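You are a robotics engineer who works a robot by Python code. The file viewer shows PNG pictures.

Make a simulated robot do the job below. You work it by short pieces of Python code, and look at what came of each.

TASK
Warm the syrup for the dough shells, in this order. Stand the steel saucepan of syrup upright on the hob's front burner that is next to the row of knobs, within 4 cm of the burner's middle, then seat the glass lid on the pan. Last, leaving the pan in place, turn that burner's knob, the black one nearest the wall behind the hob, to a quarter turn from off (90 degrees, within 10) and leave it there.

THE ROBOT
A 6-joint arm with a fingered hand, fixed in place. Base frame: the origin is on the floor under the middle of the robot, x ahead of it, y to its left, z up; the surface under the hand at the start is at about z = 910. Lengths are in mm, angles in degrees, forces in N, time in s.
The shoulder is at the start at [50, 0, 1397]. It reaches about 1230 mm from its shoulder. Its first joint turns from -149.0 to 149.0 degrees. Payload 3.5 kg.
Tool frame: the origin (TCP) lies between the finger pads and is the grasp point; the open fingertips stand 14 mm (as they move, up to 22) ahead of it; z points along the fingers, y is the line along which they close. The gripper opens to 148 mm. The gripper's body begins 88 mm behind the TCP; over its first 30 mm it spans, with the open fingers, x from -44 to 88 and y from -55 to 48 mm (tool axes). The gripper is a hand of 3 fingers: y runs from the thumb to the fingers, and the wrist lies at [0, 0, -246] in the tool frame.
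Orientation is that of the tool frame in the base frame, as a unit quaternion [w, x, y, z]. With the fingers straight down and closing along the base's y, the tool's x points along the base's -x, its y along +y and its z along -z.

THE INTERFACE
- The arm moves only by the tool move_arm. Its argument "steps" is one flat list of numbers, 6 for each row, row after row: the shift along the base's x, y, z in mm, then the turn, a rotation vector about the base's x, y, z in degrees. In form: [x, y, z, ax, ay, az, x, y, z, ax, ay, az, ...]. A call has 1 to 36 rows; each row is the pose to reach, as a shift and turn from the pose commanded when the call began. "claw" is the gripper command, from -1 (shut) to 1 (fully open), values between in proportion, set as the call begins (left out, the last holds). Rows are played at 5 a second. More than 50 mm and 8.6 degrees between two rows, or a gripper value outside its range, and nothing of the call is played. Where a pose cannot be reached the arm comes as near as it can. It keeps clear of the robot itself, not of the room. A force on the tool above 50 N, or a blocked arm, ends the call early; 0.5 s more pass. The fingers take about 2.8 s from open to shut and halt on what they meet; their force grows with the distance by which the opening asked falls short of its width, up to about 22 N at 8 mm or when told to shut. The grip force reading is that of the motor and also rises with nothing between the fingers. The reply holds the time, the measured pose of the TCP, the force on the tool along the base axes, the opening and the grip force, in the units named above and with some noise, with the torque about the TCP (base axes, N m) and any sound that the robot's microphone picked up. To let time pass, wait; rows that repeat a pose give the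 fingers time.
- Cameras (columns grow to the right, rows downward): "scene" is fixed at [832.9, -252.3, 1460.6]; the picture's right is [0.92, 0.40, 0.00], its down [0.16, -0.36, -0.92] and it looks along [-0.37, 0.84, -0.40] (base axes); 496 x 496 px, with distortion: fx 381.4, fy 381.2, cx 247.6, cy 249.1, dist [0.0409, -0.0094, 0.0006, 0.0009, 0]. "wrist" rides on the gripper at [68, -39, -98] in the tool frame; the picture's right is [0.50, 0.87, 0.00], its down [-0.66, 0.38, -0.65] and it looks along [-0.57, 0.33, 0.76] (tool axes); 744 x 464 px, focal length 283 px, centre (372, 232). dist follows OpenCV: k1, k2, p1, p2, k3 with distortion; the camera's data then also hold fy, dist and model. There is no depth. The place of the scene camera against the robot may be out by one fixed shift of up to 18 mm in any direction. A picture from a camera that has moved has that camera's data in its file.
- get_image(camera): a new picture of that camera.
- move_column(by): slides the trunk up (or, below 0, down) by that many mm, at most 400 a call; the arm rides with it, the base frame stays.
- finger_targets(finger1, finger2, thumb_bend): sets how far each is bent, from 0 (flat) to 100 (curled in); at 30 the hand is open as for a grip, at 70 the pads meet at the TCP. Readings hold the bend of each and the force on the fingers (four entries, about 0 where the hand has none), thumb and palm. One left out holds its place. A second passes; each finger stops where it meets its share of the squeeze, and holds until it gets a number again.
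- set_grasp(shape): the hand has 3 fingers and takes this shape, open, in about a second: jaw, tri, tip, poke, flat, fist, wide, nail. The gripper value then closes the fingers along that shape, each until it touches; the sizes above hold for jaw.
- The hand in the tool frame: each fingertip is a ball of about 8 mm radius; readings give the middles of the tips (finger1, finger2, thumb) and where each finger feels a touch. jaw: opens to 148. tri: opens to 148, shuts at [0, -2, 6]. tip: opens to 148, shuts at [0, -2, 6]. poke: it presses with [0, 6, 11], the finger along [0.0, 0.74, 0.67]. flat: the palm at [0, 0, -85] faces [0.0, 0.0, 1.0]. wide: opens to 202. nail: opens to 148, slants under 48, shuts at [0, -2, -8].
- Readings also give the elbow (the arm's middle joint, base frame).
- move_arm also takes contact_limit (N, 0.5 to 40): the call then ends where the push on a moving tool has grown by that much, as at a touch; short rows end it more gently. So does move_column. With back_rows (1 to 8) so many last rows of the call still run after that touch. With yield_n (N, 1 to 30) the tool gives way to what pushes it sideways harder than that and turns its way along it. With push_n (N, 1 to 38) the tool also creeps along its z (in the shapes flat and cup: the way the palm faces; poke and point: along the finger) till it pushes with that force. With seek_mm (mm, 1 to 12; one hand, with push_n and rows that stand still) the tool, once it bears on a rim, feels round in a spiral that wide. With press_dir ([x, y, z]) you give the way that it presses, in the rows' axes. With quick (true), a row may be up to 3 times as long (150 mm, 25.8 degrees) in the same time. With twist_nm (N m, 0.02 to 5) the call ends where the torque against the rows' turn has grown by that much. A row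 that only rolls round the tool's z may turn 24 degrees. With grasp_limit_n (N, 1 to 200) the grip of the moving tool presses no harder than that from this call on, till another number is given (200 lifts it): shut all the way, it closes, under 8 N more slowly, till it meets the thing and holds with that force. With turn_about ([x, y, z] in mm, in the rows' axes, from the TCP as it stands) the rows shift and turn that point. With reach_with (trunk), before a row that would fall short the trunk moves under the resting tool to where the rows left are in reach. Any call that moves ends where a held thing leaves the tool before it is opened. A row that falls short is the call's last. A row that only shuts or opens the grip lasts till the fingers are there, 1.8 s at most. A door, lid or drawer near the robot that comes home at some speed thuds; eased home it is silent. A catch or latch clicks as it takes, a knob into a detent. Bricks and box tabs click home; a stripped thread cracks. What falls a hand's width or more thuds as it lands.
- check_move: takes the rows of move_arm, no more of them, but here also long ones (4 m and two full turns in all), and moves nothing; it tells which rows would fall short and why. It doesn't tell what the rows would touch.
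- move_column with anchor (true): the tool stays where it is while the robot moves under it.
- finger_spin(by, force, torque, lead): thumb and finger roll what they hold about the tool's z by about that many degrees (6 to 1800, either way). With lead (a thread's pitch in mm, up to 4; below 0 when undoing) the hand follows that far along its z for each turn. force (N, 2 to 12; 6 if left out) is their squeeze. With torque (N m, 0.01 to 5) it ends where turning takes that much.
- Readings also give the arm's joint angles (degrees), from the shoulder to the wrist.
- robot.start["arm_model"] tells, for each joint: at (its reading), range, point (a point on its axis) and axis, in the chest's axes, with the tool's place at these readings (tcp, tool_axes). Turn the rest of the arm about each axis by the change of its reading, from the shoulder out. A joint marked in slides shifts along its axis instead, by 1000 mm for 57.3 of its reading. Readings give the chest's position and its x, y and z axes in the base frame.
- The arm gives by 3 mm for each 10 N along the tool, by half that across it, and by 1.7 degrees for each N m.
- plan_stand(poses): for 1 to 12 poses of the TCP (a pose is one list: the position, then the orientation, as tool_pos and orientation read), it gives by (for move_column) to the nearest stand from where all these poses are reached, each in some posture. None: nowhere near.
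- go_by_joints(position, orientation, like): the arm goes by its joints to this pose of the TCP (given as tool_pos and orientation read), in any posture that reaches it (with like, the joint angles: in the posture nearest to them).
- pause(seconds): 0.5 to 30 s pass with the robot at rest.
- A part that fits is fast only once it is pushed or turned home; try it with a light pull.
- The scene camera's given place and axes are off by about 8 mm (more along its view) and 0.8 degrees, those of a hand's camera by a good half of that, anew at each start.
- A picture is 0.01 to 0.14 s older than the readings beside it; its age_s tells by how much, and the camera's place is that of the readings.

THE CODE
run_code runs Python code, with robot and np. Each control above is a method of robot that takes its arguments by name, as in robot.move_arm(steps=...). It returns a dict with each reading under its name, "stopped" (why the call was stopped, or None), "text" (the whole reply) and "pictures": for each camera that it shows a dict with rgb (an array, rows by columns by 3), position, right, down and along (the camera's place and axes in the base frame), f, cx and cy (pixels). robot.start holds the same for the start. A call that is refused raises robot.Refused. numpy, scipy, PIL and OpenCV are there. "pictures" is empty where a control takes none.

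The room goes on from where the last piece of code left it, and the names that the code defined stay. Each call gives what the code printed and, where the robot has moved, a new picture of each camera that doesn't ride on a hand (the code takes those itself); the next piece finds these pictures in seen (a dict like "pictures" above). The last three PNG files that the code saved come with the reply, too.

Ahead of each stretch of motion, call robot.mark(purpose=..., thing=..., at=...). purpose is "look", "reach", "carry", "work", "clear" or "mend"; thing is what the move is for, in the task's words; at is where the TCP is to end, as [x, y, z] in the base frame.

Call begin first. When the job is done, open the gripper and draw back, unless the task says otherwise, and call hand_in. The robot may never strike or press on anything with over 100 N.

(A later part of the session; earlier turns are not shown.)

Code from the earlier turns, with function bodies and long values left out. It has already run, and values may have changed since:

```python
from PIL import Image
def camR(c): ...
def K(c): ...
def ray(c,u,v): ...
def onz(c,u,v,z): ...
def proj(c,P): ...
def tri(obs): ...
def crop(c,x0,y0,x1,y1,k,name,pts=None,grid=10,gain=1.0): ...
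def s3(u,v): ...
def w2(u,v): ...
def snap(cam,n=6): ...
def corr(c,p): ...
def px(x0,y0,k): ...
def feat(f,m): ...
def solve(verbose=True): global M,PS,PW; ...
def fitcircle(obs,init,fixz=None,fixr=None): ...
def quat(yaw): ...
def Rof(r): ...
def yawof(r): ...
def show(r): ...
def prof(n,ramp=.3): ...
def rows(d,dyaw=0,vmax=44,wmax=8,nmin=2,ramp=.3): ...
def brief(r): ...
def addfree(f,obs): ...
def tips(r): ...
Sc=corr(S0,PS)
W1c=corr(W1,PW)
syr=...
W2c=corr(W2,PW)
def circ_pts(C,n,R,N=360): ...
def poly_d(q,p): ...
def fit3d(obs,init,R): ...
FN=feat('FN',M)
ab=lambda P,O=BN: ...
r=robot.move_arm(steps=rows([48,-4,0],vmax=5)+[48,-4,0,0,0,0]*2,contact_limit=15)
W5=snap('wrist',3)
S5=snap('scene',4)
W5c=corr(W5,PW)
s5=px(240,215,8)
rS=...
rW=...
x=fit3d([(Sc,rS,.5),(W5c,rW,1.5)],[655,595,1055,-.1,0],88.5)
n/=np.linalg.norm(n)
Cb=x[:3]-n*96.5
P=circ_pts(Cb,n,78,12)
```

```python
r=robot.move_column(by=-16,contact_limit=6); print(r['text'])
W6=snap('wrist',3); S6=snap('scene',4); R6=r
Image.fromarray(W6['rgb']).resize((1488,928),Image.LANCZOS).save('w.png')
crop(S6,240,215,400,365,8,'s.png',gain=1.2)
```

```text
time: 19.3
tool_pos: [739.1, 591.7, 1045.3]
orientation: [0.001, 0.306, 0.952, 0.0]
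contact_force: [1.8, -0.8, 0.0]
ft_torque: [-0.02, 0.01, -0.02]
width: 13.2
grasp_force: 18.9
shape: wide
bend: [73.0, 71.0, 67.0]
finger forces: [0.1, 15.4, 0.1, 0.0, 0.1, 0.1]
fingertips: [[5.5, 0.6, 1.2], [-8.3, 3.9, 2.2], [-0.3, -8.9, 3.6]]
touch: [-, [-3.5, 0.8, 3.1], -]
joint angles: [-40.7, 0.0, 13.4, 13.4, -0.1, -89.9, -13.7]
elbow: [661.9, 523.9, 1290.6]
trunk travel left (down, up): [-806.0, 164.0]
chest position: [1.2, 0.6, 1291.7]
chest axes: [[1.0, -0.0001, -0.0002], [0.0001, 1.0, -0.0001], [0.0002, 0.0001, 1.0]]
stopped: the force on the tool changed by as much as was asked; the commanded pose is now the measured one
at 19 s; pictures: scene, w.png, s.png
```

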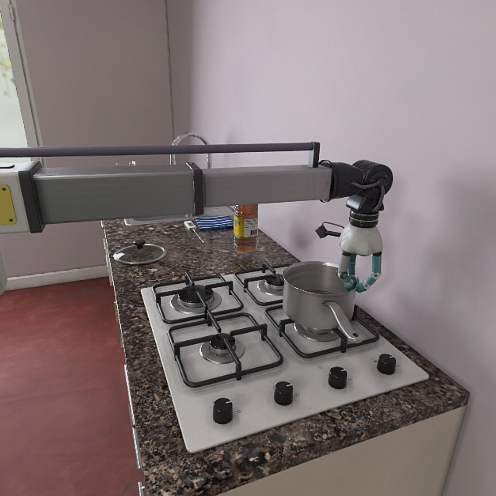

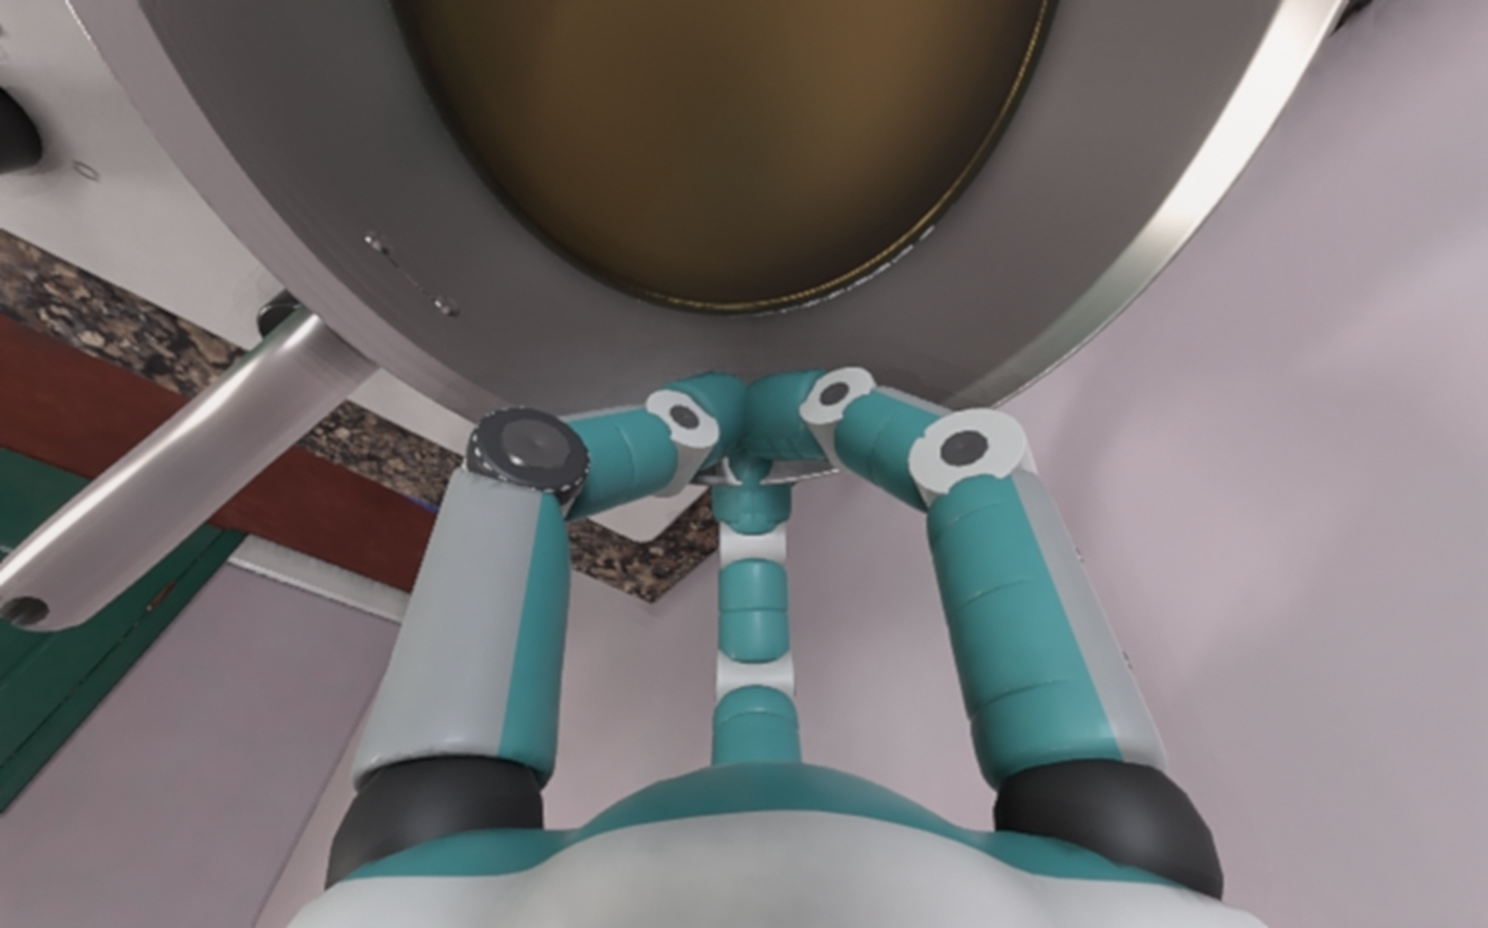

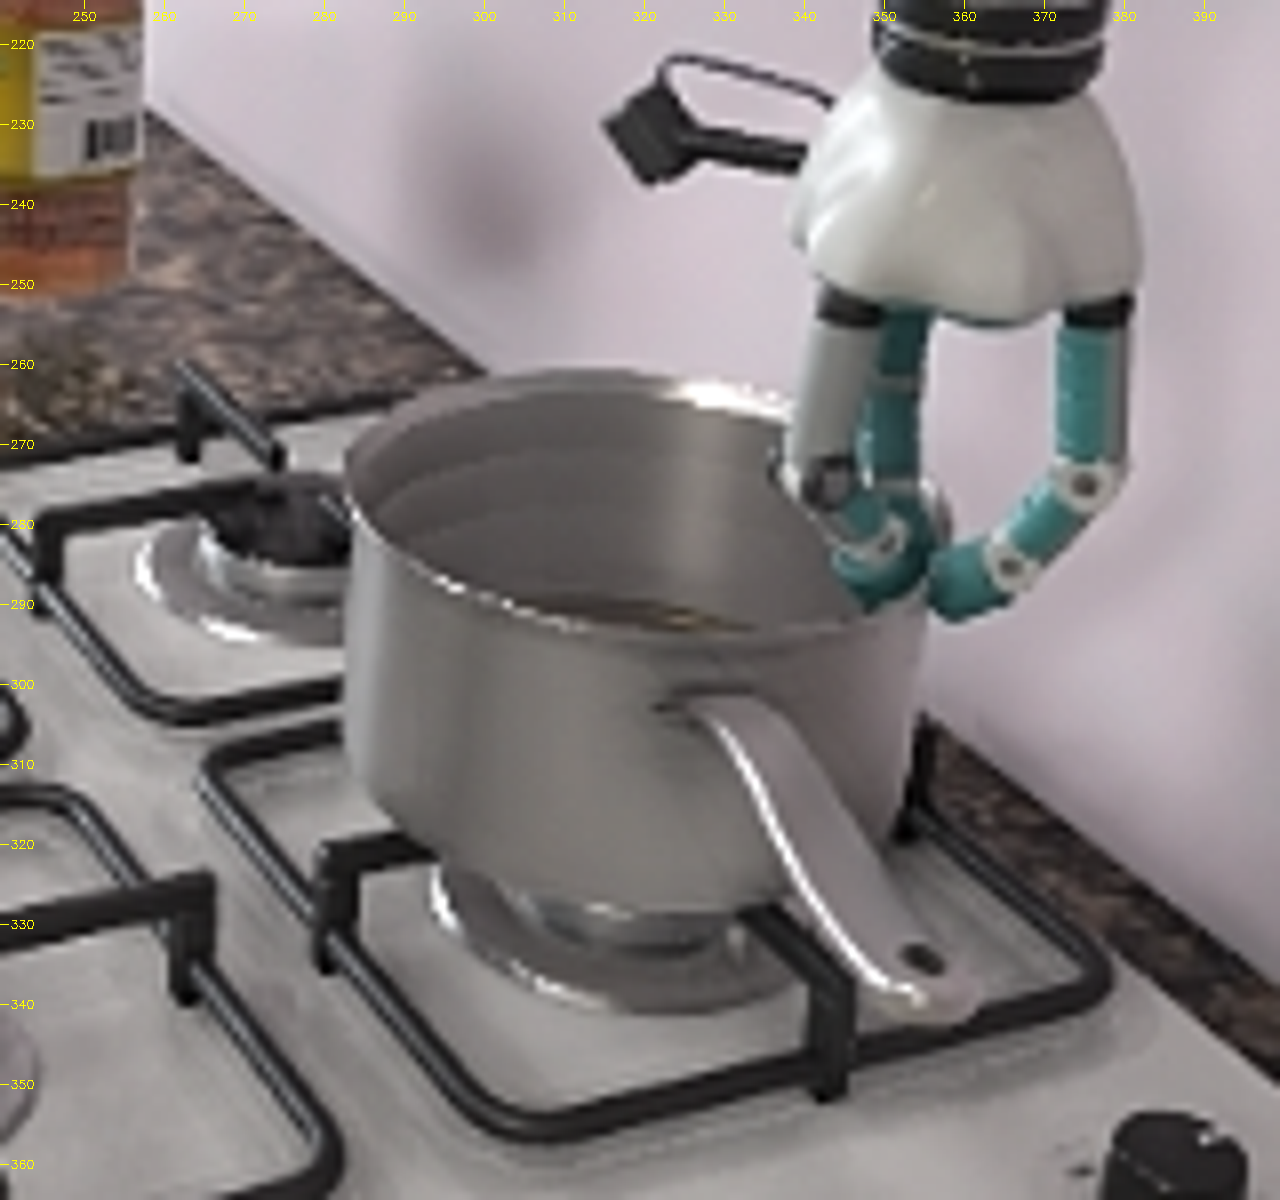

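```python
r=robot.move_arm(steps=[0.]*6*4,claw=-0.55); print(r['text'])
W7=snap('wrist',3); S7=snap('scene',4); R7=r
Image.fromarray(W7['rgb']).resize((1488,928),Image.LANCZOS).save('w.png')
crop(S7,240,215,400,365,8,'s.png',gain=1.2)
```

```text
time: 20.9
tool_pos: [738.7, 591.9, 1045.4]
orientation: [0.001, 0.306, 0.952, 0.0]
contact_force: [0.4, -0.4, 0.3]
mean force: [0.35, 0.28, -0.15]
ft_torque: [0.01, 0.0, 0.0]
width: 47.1
grasp_force: 0.1
shape: wide
bend: [58.0, 58.0, 57.0]
finger forces: [0.0, 0.1, 0.1, 0.1, 0.0, 0.0]
fingertips: [[26.7, 15.2, 5.7], [-25.5, 16.3, 6.5], [-0.1, -30.5, 6.7]]
joint angles: [-40.7, 0.0, 13.4, 13.4, -0.1, -89.9, -13.8]
elbow: [661.9, 523.9, 1290.6]
joints allow a turn about the tool's z of: [180.0, -150.0]
trunk travel left (down, up): [-806.0, 164.0]
chest position: [1.0, 0.6, 1291.8]
chest axes: [[1.0, 0.0, 0.0], [0.0, 1.0, -0.0002], [0.0, 0.0002, 1.0]]
at 21 s; pictures: scene, w.png, s.png
```

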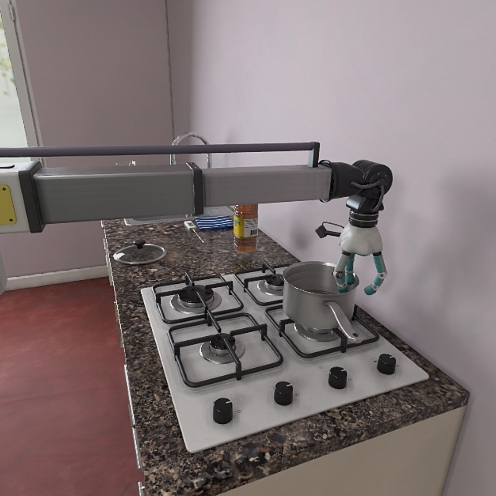

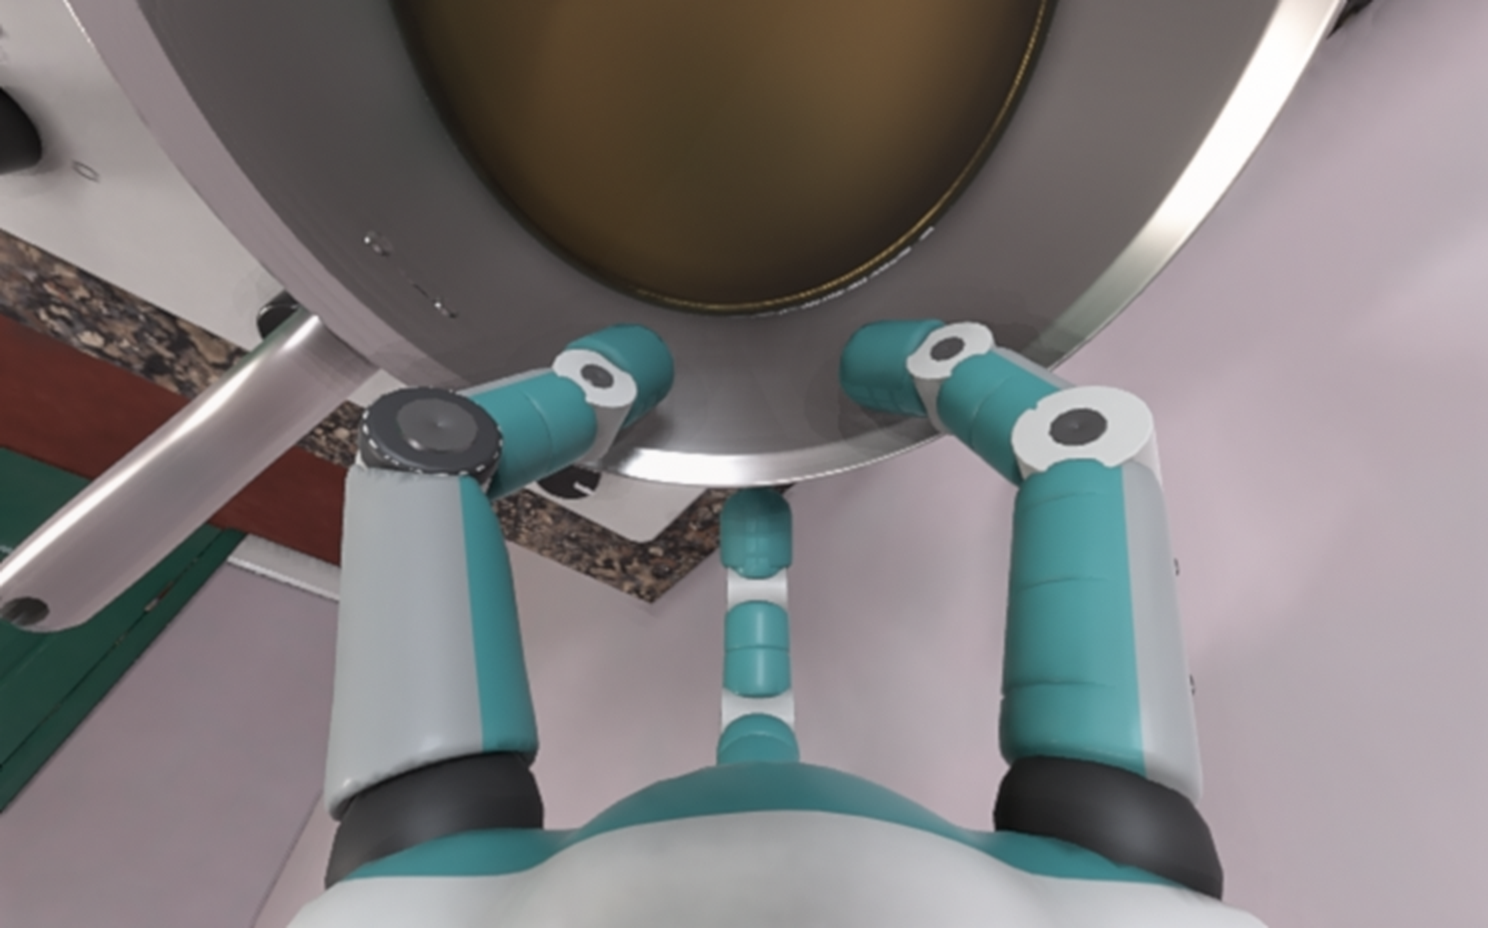

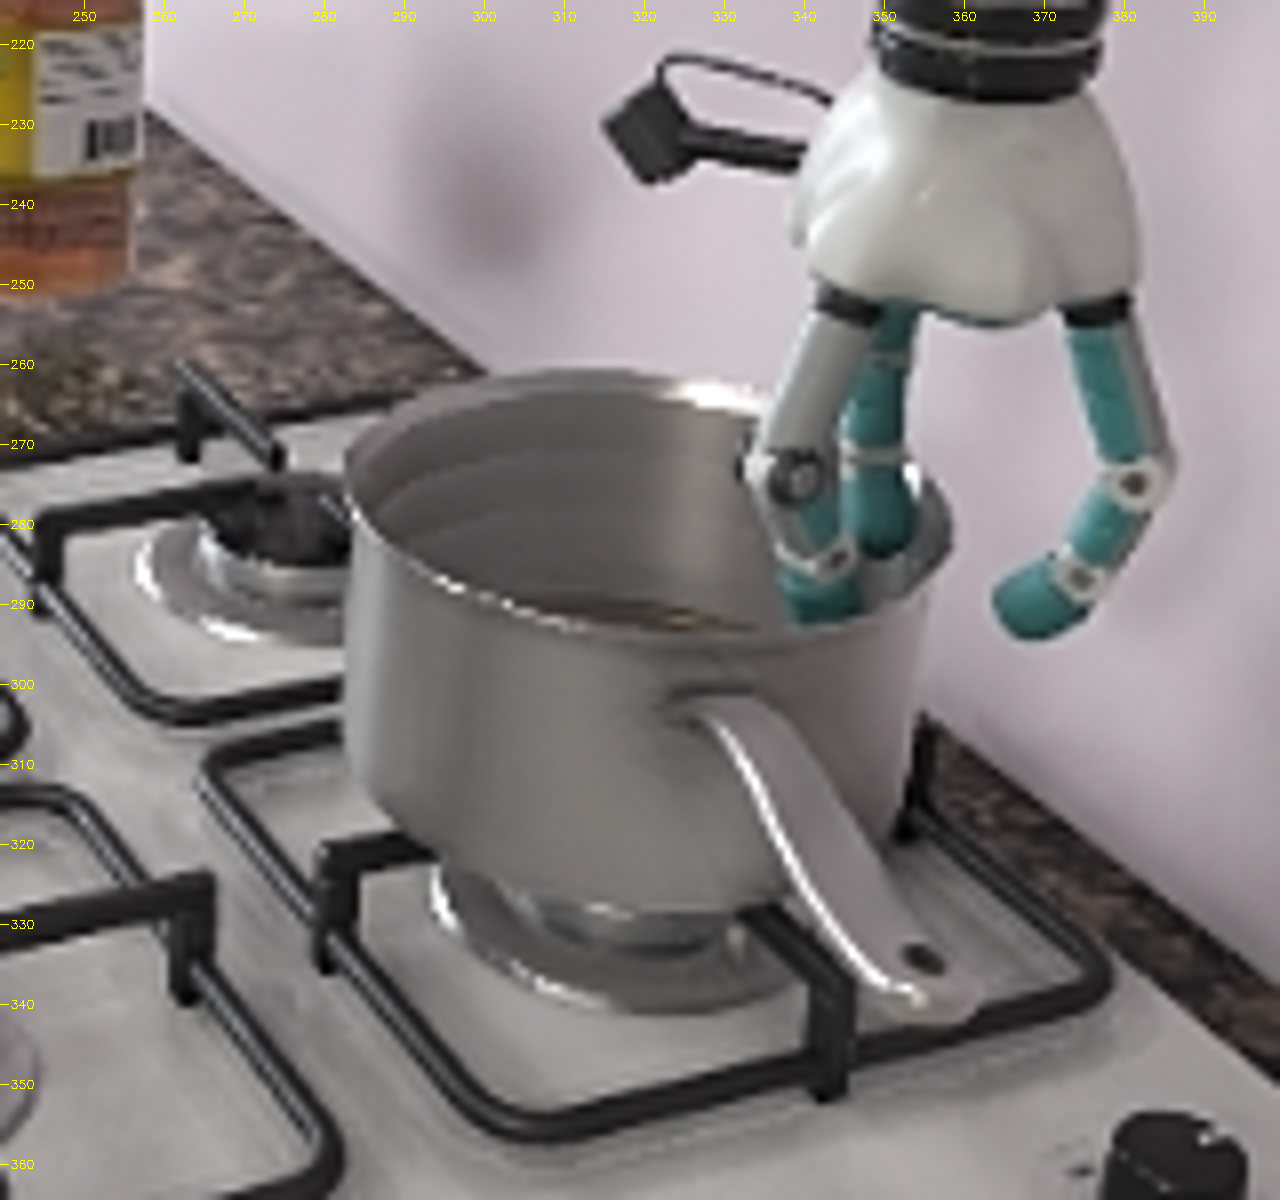

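```python
W7c=corr(W7,PW)
rS=[s5(*p) for p in [(343,478),(370,430),(440,392),(520,373),(600,368),(700,379),(350,513),(420,577),(520,618),(620,640),(720,650),(830,640),(930,580),(953,535),(940,490)]]
rW=[w2(*p)[1:] for p in [(64,3),(130,105),(210,210),(320,315),(380,368),(620,470),(730,486),(830,475),(920,448),(1080,348),(1180,245),(1270,122),(1342,8)]]
x=fit3d([(Sc,rS,.5),(W7c,rW,1.5)],[659,592,1048,0,0],88.5)
print(fitcircle([(Sc,rS),(W7c,rW)],[659,592,1048,88]))
inner=[w2(*p)[1:] for p in [(520,25),(420,100),(360,190),(334,295),(350,400),(420,520),(520,605),(640,650),(745,662),(870,643),(1000,590),(1090,505),(1135,410),(1151,310),(1130,200),(1070,100),(990,30)]]
for z in (1036,1040,1044): print('inner edge',fitcircle([(W2c,inner)],[654,597,z,80],fixz=z))
syr2=[w2(*p)[1:] for p in [(630,0),(540,65),(492,160),(479,250),(510,360),(600,455),(740,500),(880,460),(975,365),(1009,245),(985,120),(930,50),(860,0)]]
print('syrup',fitcircle([(W1c,syr),(W2c,syr2)],[654,597,965,80]))
hole=tri([(Sc,*s5(922,958)),(W7c,*w2(25,608)[1:])]); print(hole,np.degrees(np.arctan2(hole[0][1]-x[1],hole[0][0]-x[0])))
```

```text
centre [ 660.1  591.6 1047.5] tilt 1.6 toward -111.7 rms 0.78
(array([ 661.1,  593.6, 1046.2,   89.6]), np.float64(0.9326868888083226))
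inner edge (array([ 656.8,  597.2, 1036. ,   88.5]), np.float64(1.230441926840418))
inner edge (array([ 653.5,  597.6, 1040. ,   85. ]), np.float64(1.2304419169252687))
inner edge (array([ 650.1,  597.9, 1044. ,   81.6]), np.float64(1.2304419120553123))
syrup (array([649.9, 598. , 972.9,  80.3]), np.float64(1.6954629399449421))
(array([ 772.8,  380. , 1051.9]), [0.7, 0.7]) -61.96608488578246
at 21 s; pictures: none, as the robot has not moved
```

```python
robot.mark(purpose='mend',thing='steel saucepan of syrup',at=[660.5,592.5,1022])
r=robot.move_column(by=28); brief(r)
p=np.array(r['tool_pos']); r=robot.move_arm(steps=rows([660.5-p[0],592.5-p[1],0],vmax=25),claw=-0.1); brief(r)
r=robot.move_column(by=1022-r['tool_pos'][2]); print(r['text'])
W8=snap('wrist',3); S8=snap('scene',4); R8=r
Image.fromarray(W8['rgb']).resize((1488,928),Image.LANCZOS).save('w.png')
crop(S8,240,215,400,365,8,'s.png',gain=1.2)
```

```text
t 21.8 pos [738.7, 591.6, 1071.7] yaw -35.6 F [-1.0, -0.6, -0.7] T [-0.01, -0.02, 0.02] w 47.1 g 0.0 ff [0.0, 0.0, 0.1, 0.1, 0.1, 0.1] stopped None
t 23.2 pos [662.6, 591.7, 1072.6] yaw -35.6 F [0.2, 0.4, -0.4] T [-0.01, 0.0, 0.0] w 90.1 g 0.1 ff [0.0, 0.0, 0.1, 0.0, 0.0, 0.0] stopped None
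time: 24.4
tool_pos: [661.5, 592.2, 1022.8]
orientation: [0.001, 0.306, 0.952, 0.001]
contact_force: [0.5, 1.0, -0.3]
ft_torque: [-0.02, -0.02, 0.01]
width: 90.1
grasp_force: 0.0
shape: wide
bend: [46.0, 46.0, 46.0]
finger forces: [0.0, 0.1, 0.0, 0.0, 0.0, 0.0]
fingertips: [[46.2, 27.3, 5.5], [-46.7, 26.8, 5.9], [-0.3, -53.4, 6.0]]
joint angles: [-44.1, 0.0, 11.8, 11.8, -0.1, -89.9, -10.3]
elbow: [587.7, 521.0, 1266.1]
trunk travel left (down, up): [-784.0, 186.0]
chest position: [0.5, 0.4, 1268.0]
chest axes: [[1.0, 0.0, 0.0], [0.0, 1.0, -0.0001], [0.0, 0.0001, 1.0]]
at 24 s; pictures: scene, w.png, s.png
```

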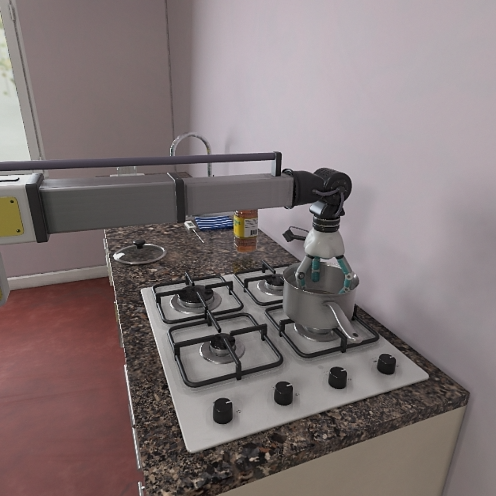

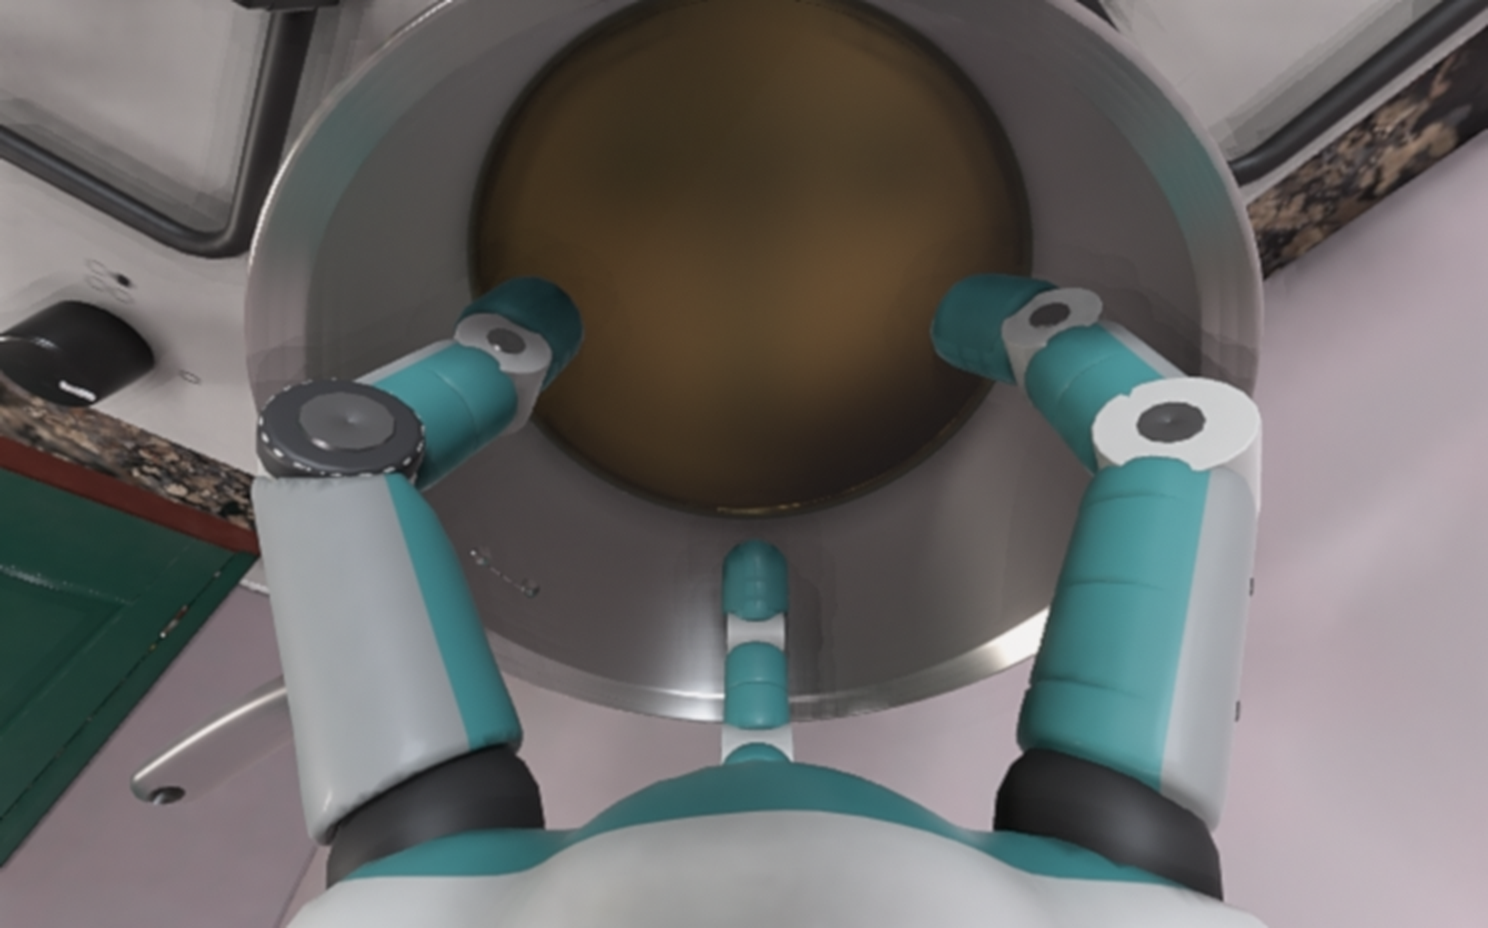

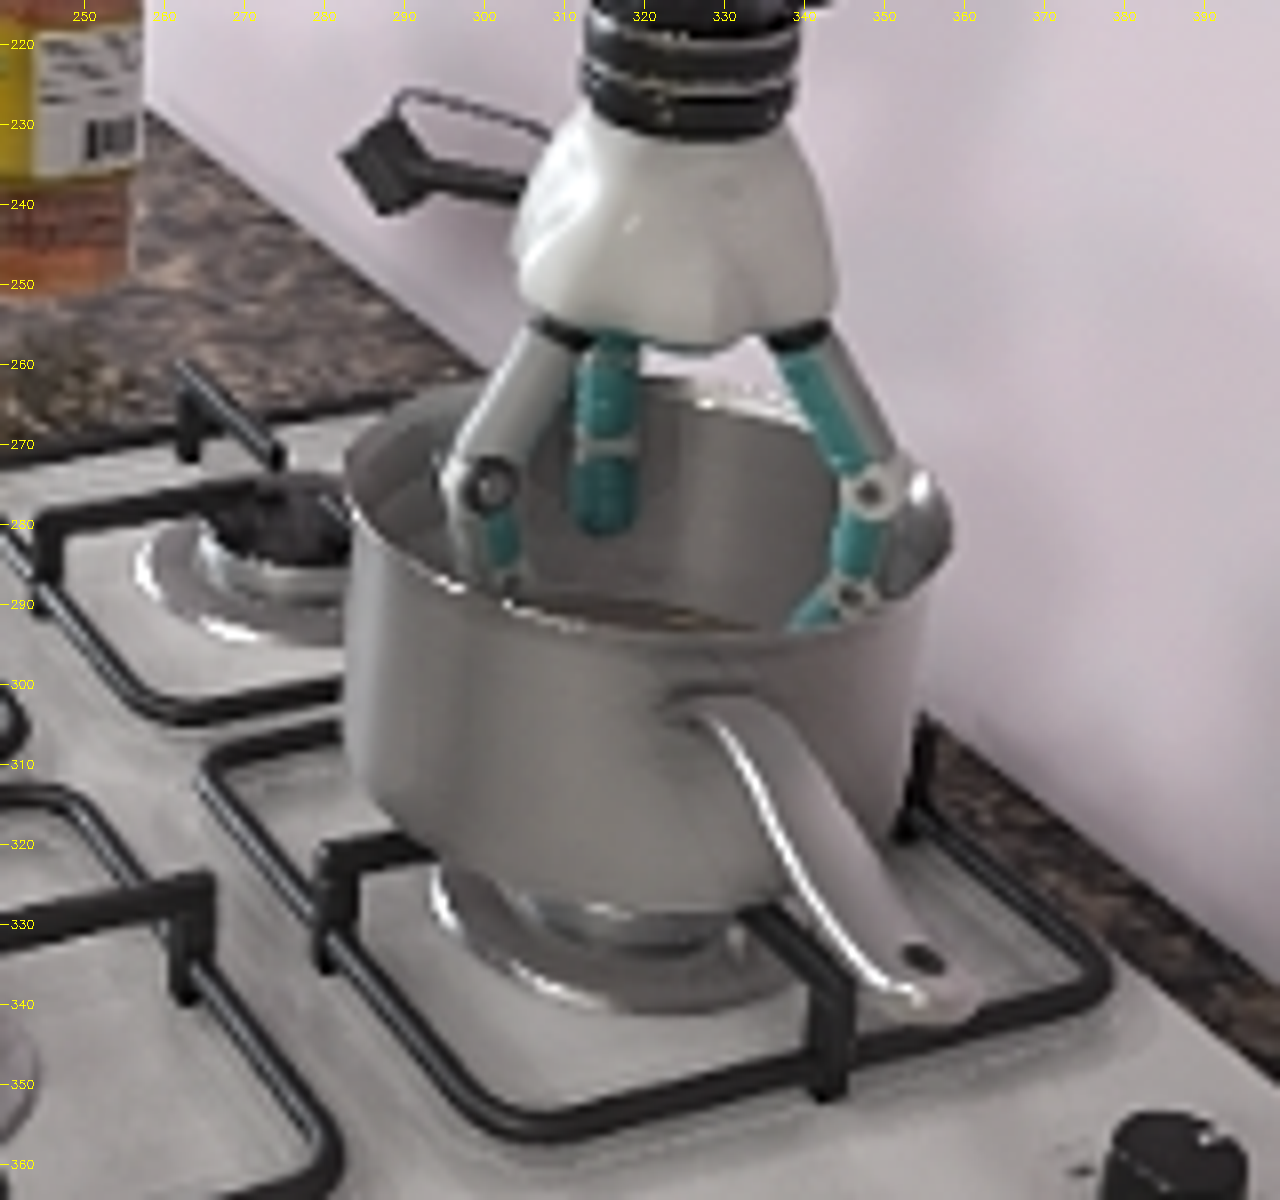

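```python
r=robot.move_arm(steps=[0.]*6*6,claw=0.65); print(r['text'])
```

```text
time: 30.9
tool_pos: [661.8, 592.5, 1022.1]
orientation: [0.003, 0.304, 0.953, 0.005]
contact_force: [0.9, -0.8, -3.8]
mean force: [0.43, 1.35, 2.66]
ft_torque: [0.07, -0.21, -0.02]
width: 144.3
grasp_force: 0.1
shape: wide
bend: [43.0, 35.0, 26.0]
finger forces: [38.8, 22.7, 0.0, 0.0, 43.8, 0.1]
fingertips: [[49.4, 28.3, 8.3], [-61.3, 34.9, 11.9], [0.0, -82.1, 4.6]]
touch: [[61.8, 36.2, -22.3], [-65.9, 43.5, 15.9], [-0.9, -89.1, -17.1]]
joint angles: [-44.1, 0.0, 11.7, 11.7, -0.1, -89.4, -10.4]
elbow: [586.4, 522.2, 1267.8]
joints allow a turn about the tool's z of: [180.0, -160.0]
trunk travel left (down, up): [-784.0, 186.0]
chest position: [0.9, 0.9, 1267.8]
chest axes: [[1.0, -0.0001, -0.0003], [0.0001, 1.0, -0.0005], [0.0003, 0.0005, 1.0]]
at 31 s; pictures: scene
```

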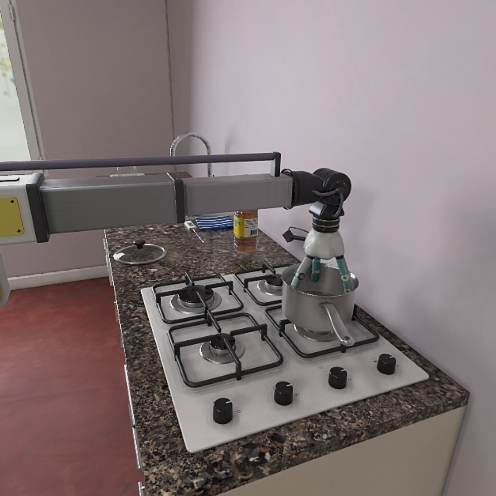

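```python
W9=snap('wrist',3); S9=snap('scene',4); R9=r
Image.fromarray(W9['rgb']).resize((1488,928),Image.LANCZOS).save('w.png')
crop(S9,240,215,400,365,8,'s.png',gain=1.2)
```

```text
at 33 s; pictures: w.png, s.png
```

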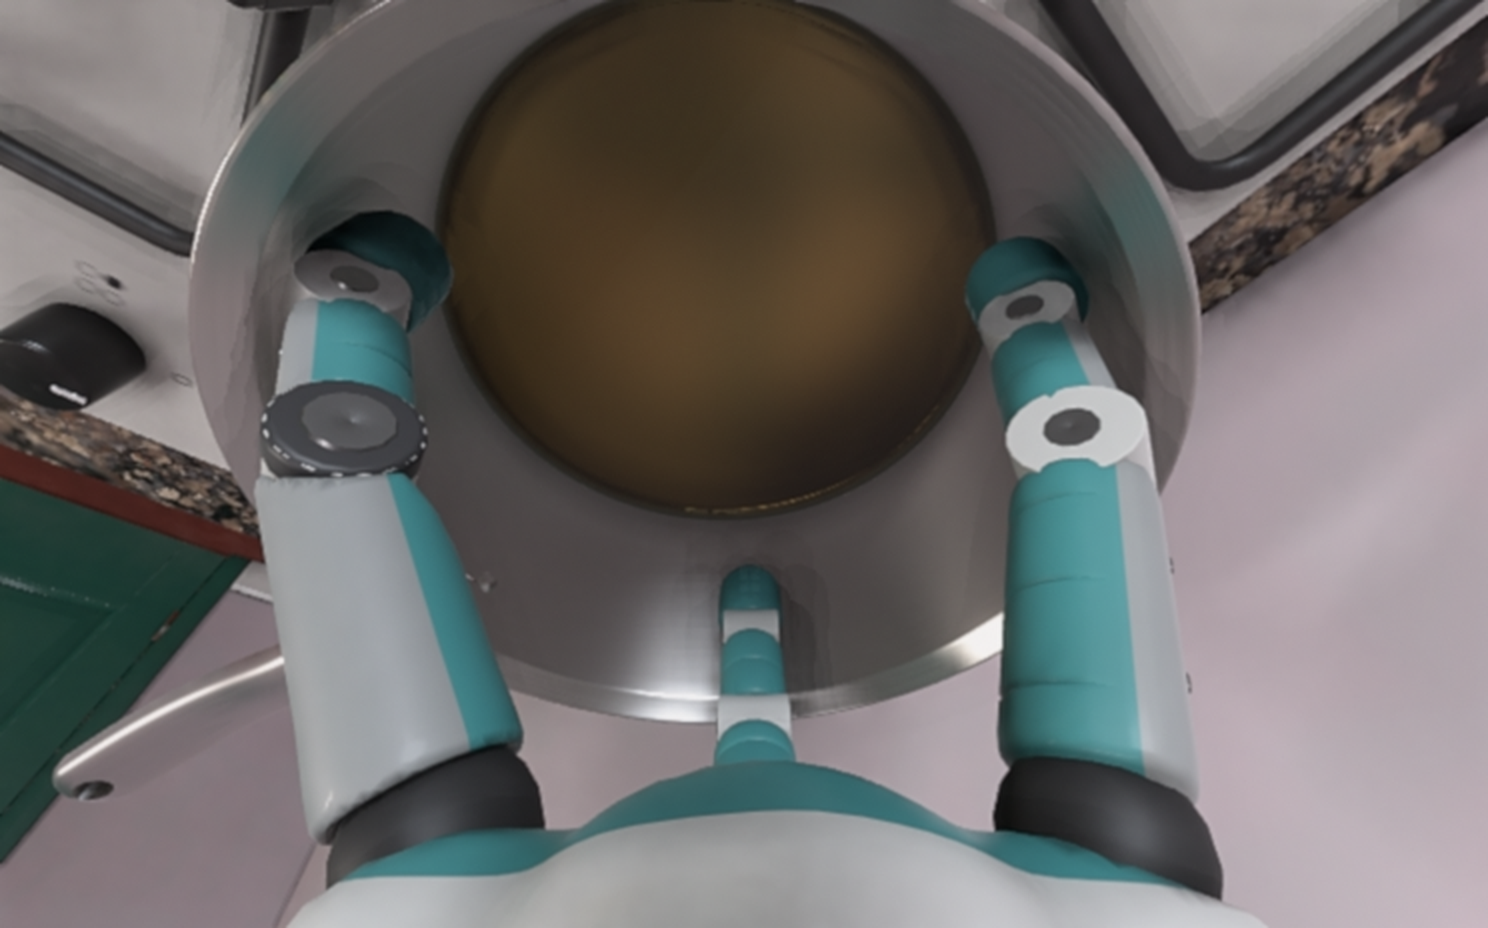

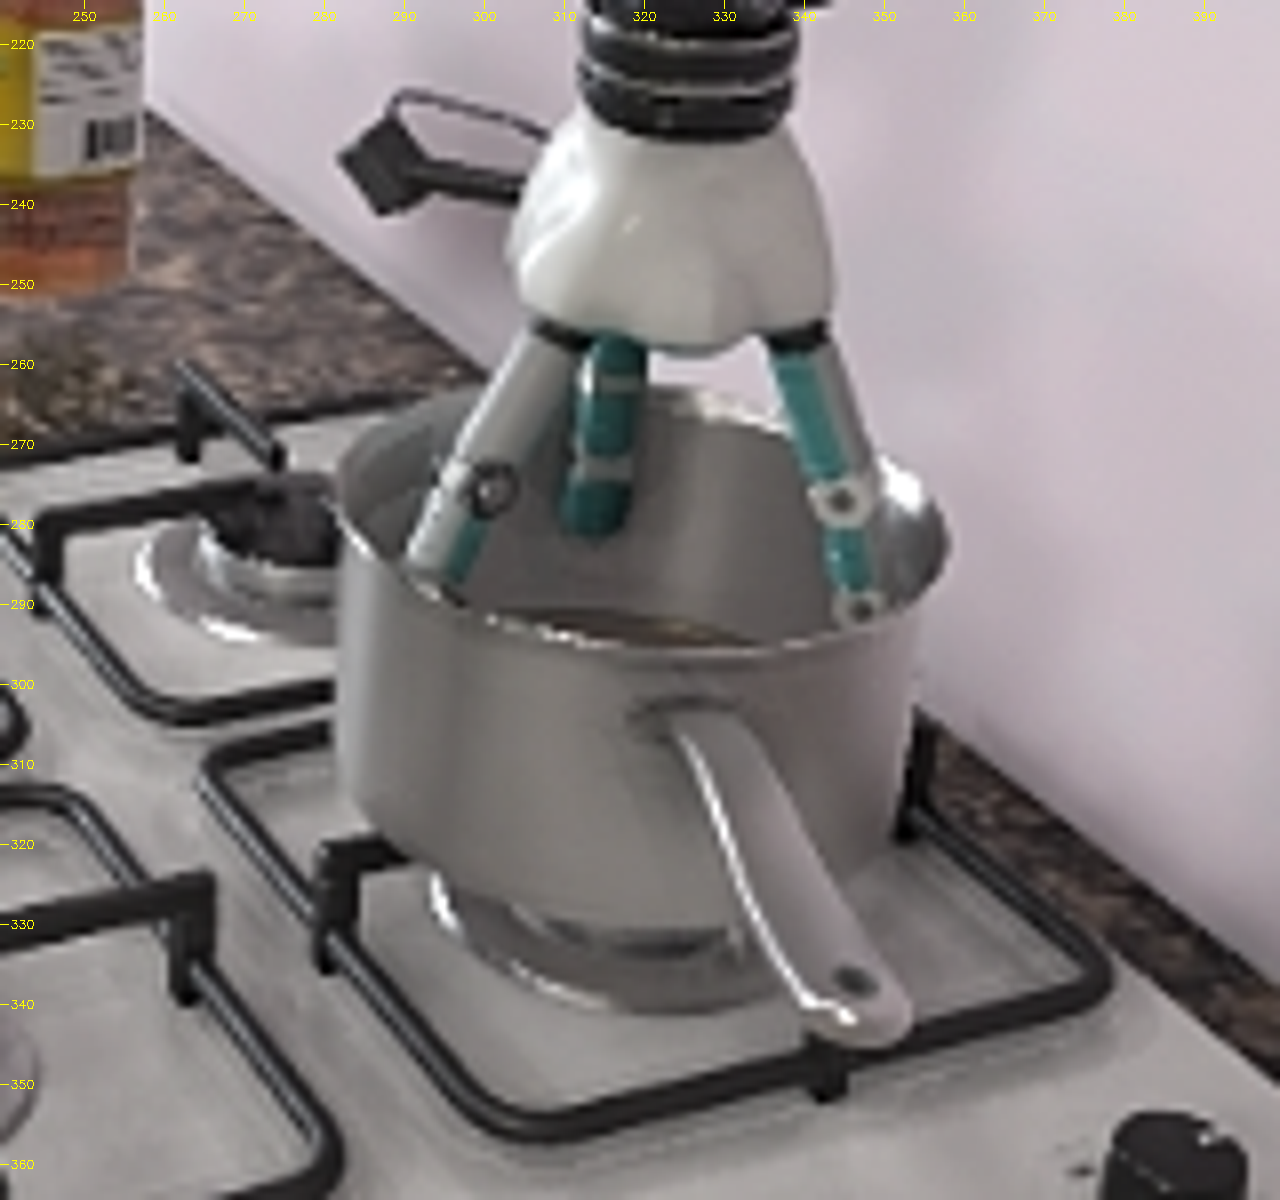

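```python
robot.mark(purpose='carry',thing='steel saucepan of syrup',at=[497,417,1023])
r=robot.move_column(by=10,contact_limit=35); print(r['text'])
W10=snap('wrist',1); S10=snap('scene',2); R10=r
Image.fromarray(W10['rgb']).resize((1488,928),Image.LANCZOS).save('w.png')
crop(S10,240,215,400,365,8,'s.png',gain=1.2)
```

```text
time: 34.6
tool_pos: [662.9, 593.0, 1031.6]
orientation: [-0.001, 0.305, 0.952, 0.003]
contact_force: [0.3, 0.0, -8.0]
ft_torque: [0.23, 0.07, -0.01]
width: 153.4
grasp_force: 0.1
shape: wide
bend: [39.0, 34.0, 26.0]
finger forces: [35.8, 32.5, 0.0, 0.0, 43.9, 0.0]
fingertips: [[53.8, 35.3, 12.7], [-62.0, 36.8, 11.1], [-0.6, -80.5, 5.9]]
touch: [[58.0, 42.7, 10.9], [-65.8, 43.9, 8.0], [-1.7, -87.7, -16.4]]
joint angles: [-44.1, 0.0, 11.7, 11.7, 0.2, -89.8, -10.4]
elbow: [590.8, 523.4, 1277.5]
trunk travel left (down, up): [-794.0, 176.0]
chest position: [0.6, 0.7, 1278.1]
chest axes: [[1.0, 0.0, -0.0006], [0.0, 1.0, -0.0006], [0.0006, 0.0006, 1.0]]
at 35 s; pictures: scene, w.png, s.png
```

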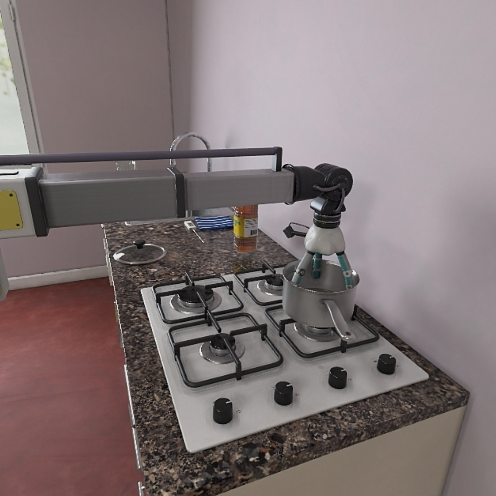

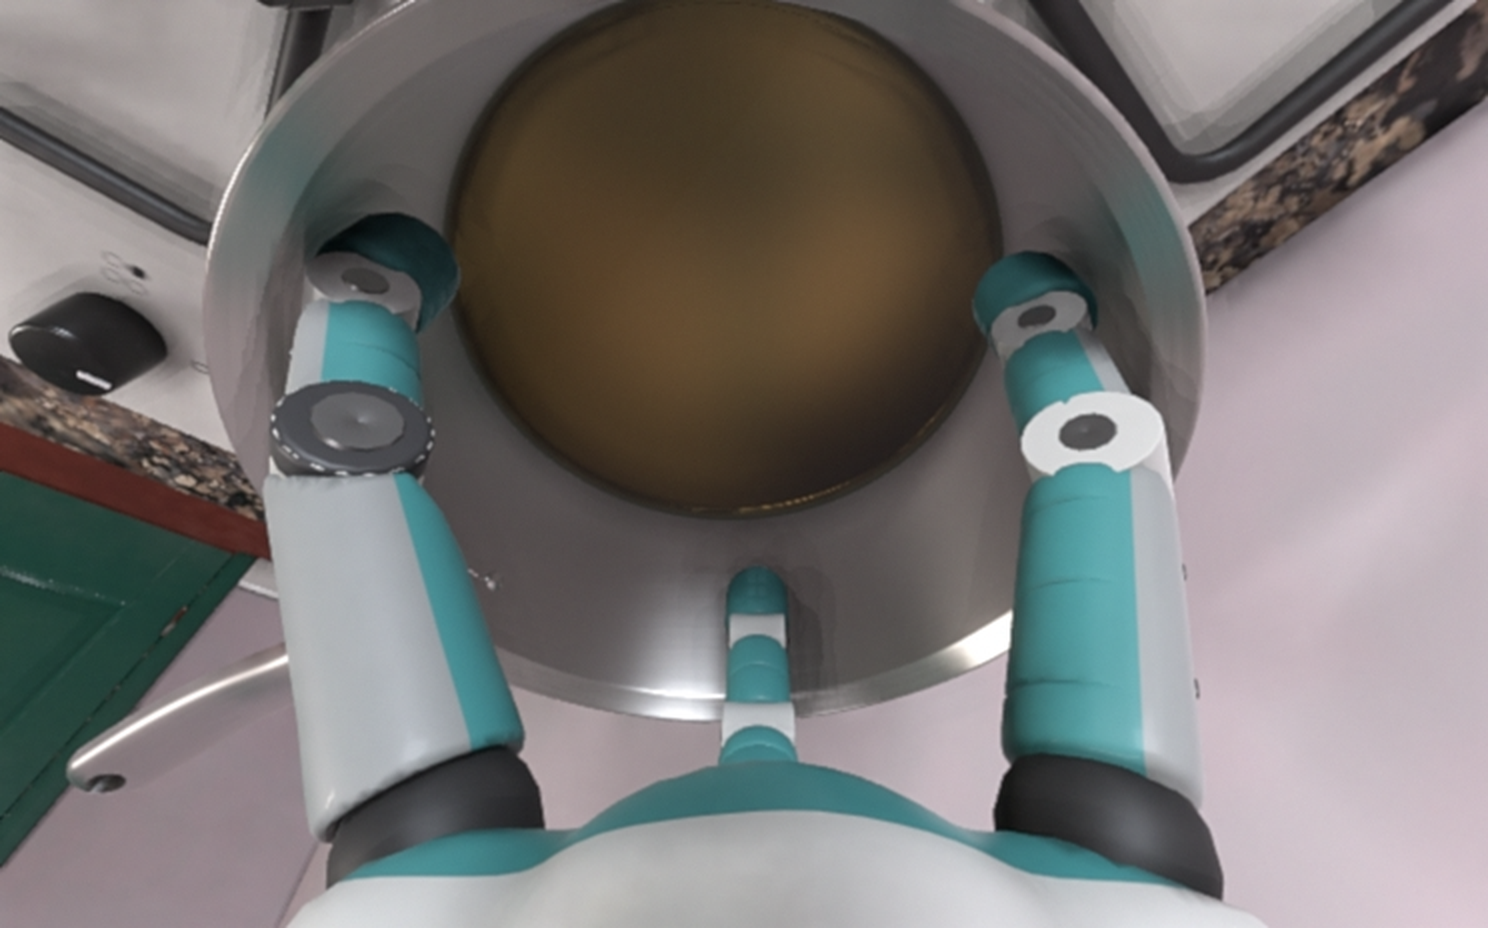

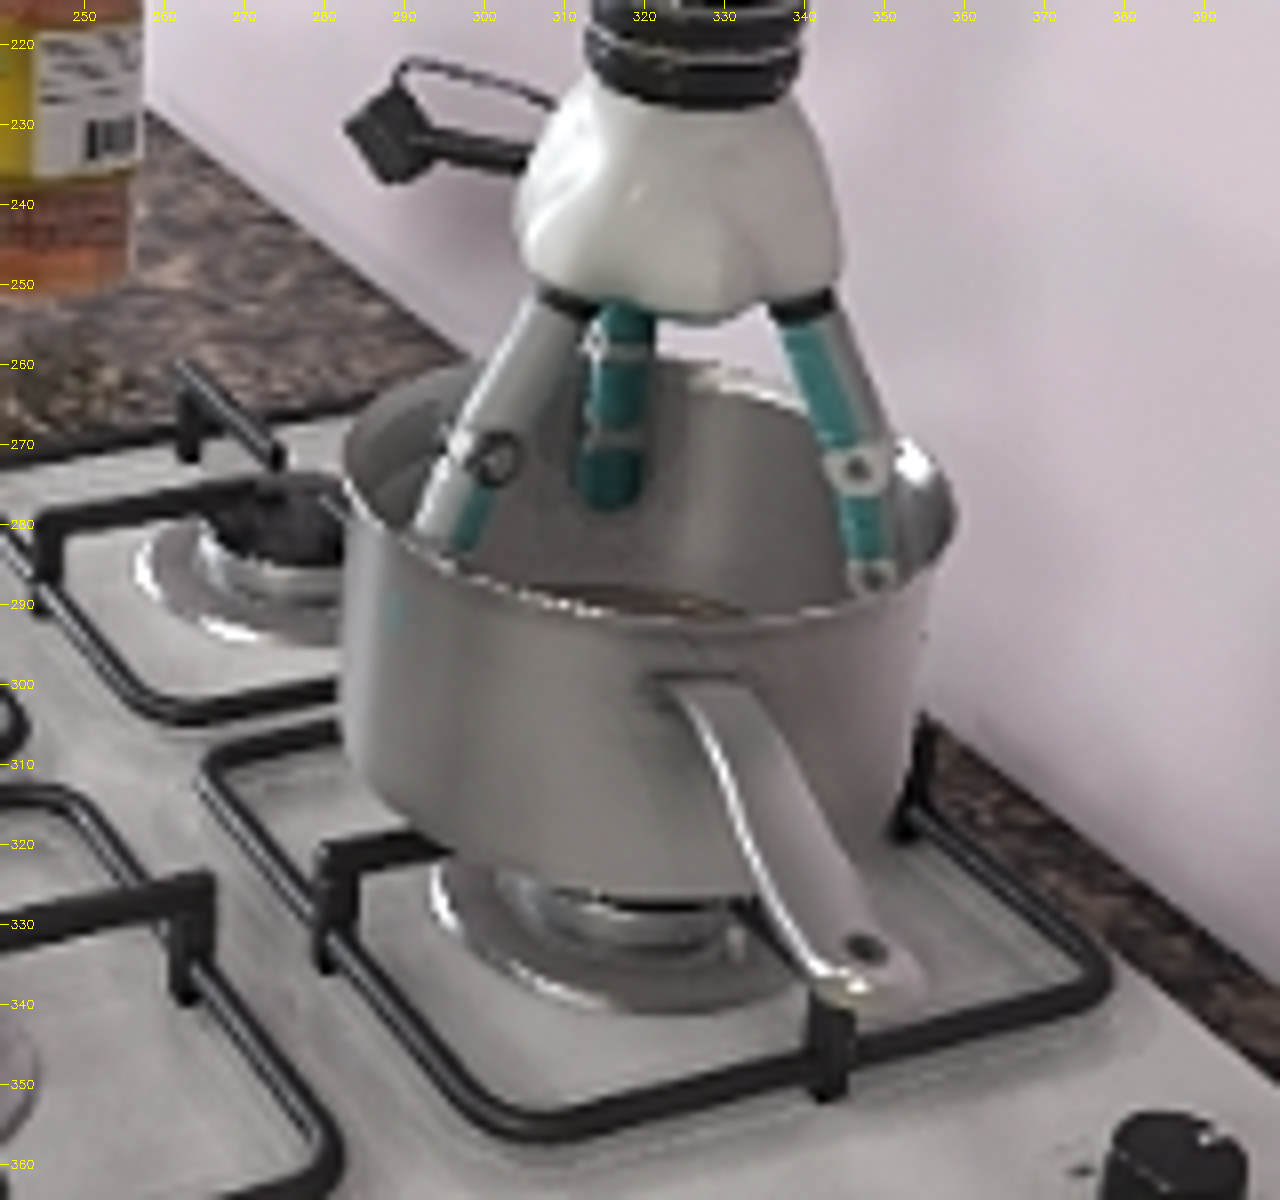

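```python
def circum(P):
    P=np.array(P)[:,:2]; Aa=2*(P[1:]-P[0]); return np.linalg.solve(Aa,(P[1:]**2).sum(1)-(P[0]**2).sum())
r=robot.move_column(by=8,contact_limit=35); brief(r)
c=circum(tips(r)); print('pan centre',c)
if r['contact_force'][2]<-5 and not r['stopped']:
    r=robot.move_arm(steps=rows([FN[0]-c[0],FN[1]-c[1],0],vmax=22,ramp=.4)); print(r['text'])
W11=snap('wrist',1); S11=snap('scene',2); R11=r
print('pan centre',circum(tips(r)))
Image.fromarray(W11['rgb']).resize((1488,928),Image.LANCZOS).save('w.png')
crop(S11,150,215,310,395,7,'s.png',gain=1.2)
```

```text
t 38.5 pos [662.8, 594.1, 1039.8] yaw -35.5 F [0.1, -0.4, -7.7] T [0.25, 0.06, -0.01] w 154.3 g 0.0 ff [32.7, 21.0, 0.0, 0.0, 37.3, 0.1] stopped None
pan centre [660.2 584. ]
time: 42.8
tool_pos: [494.2, 417.4, 1041.3]
orientation: [0.015, 0.302, 0.953, -0.003]
contact_force: [1.8, 3.2, 5.7]
ft_torque: [-0.45, -0.71, 0.18]
width: 154.4
grasp_force: 0.1
shape: wide
bend: [37.0, 34.0, 28.0]
finger forces: [33.6, 35.8, 0.0, 0.1, 43.0, 0.0]
fingertips: [[56.8, 36.5, 11.8], [-61.8, 38.7, 10.5], [0.7, -78.0, 6.0]]
touch: [[61.1, 42.6, 9.9], [-67.7, 41.8, 10.0], [-2.0, -85.7, -1.4]]
joint angles: [-44.0, 0.0, 4.8, 4.8, -1.7, -89.5, -10.8]
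elbow: [412.3, 352.7, 1285.4]
joints allow a turn about the tool's z of: [180.0, -160.0]
trunk travel left (down, up): [-802.0, 168.0]
chest position: [-0.8, -0.2, 1286.6]
chest axes: [[1.0, -0.0001, 0.0001], [0.0001, 1.0, 0.0], [-0.0001, 0.0, 1.0]]
pan centre [494.3 411.2]
at 43 s; pictures: scene, w.png, s.png
```

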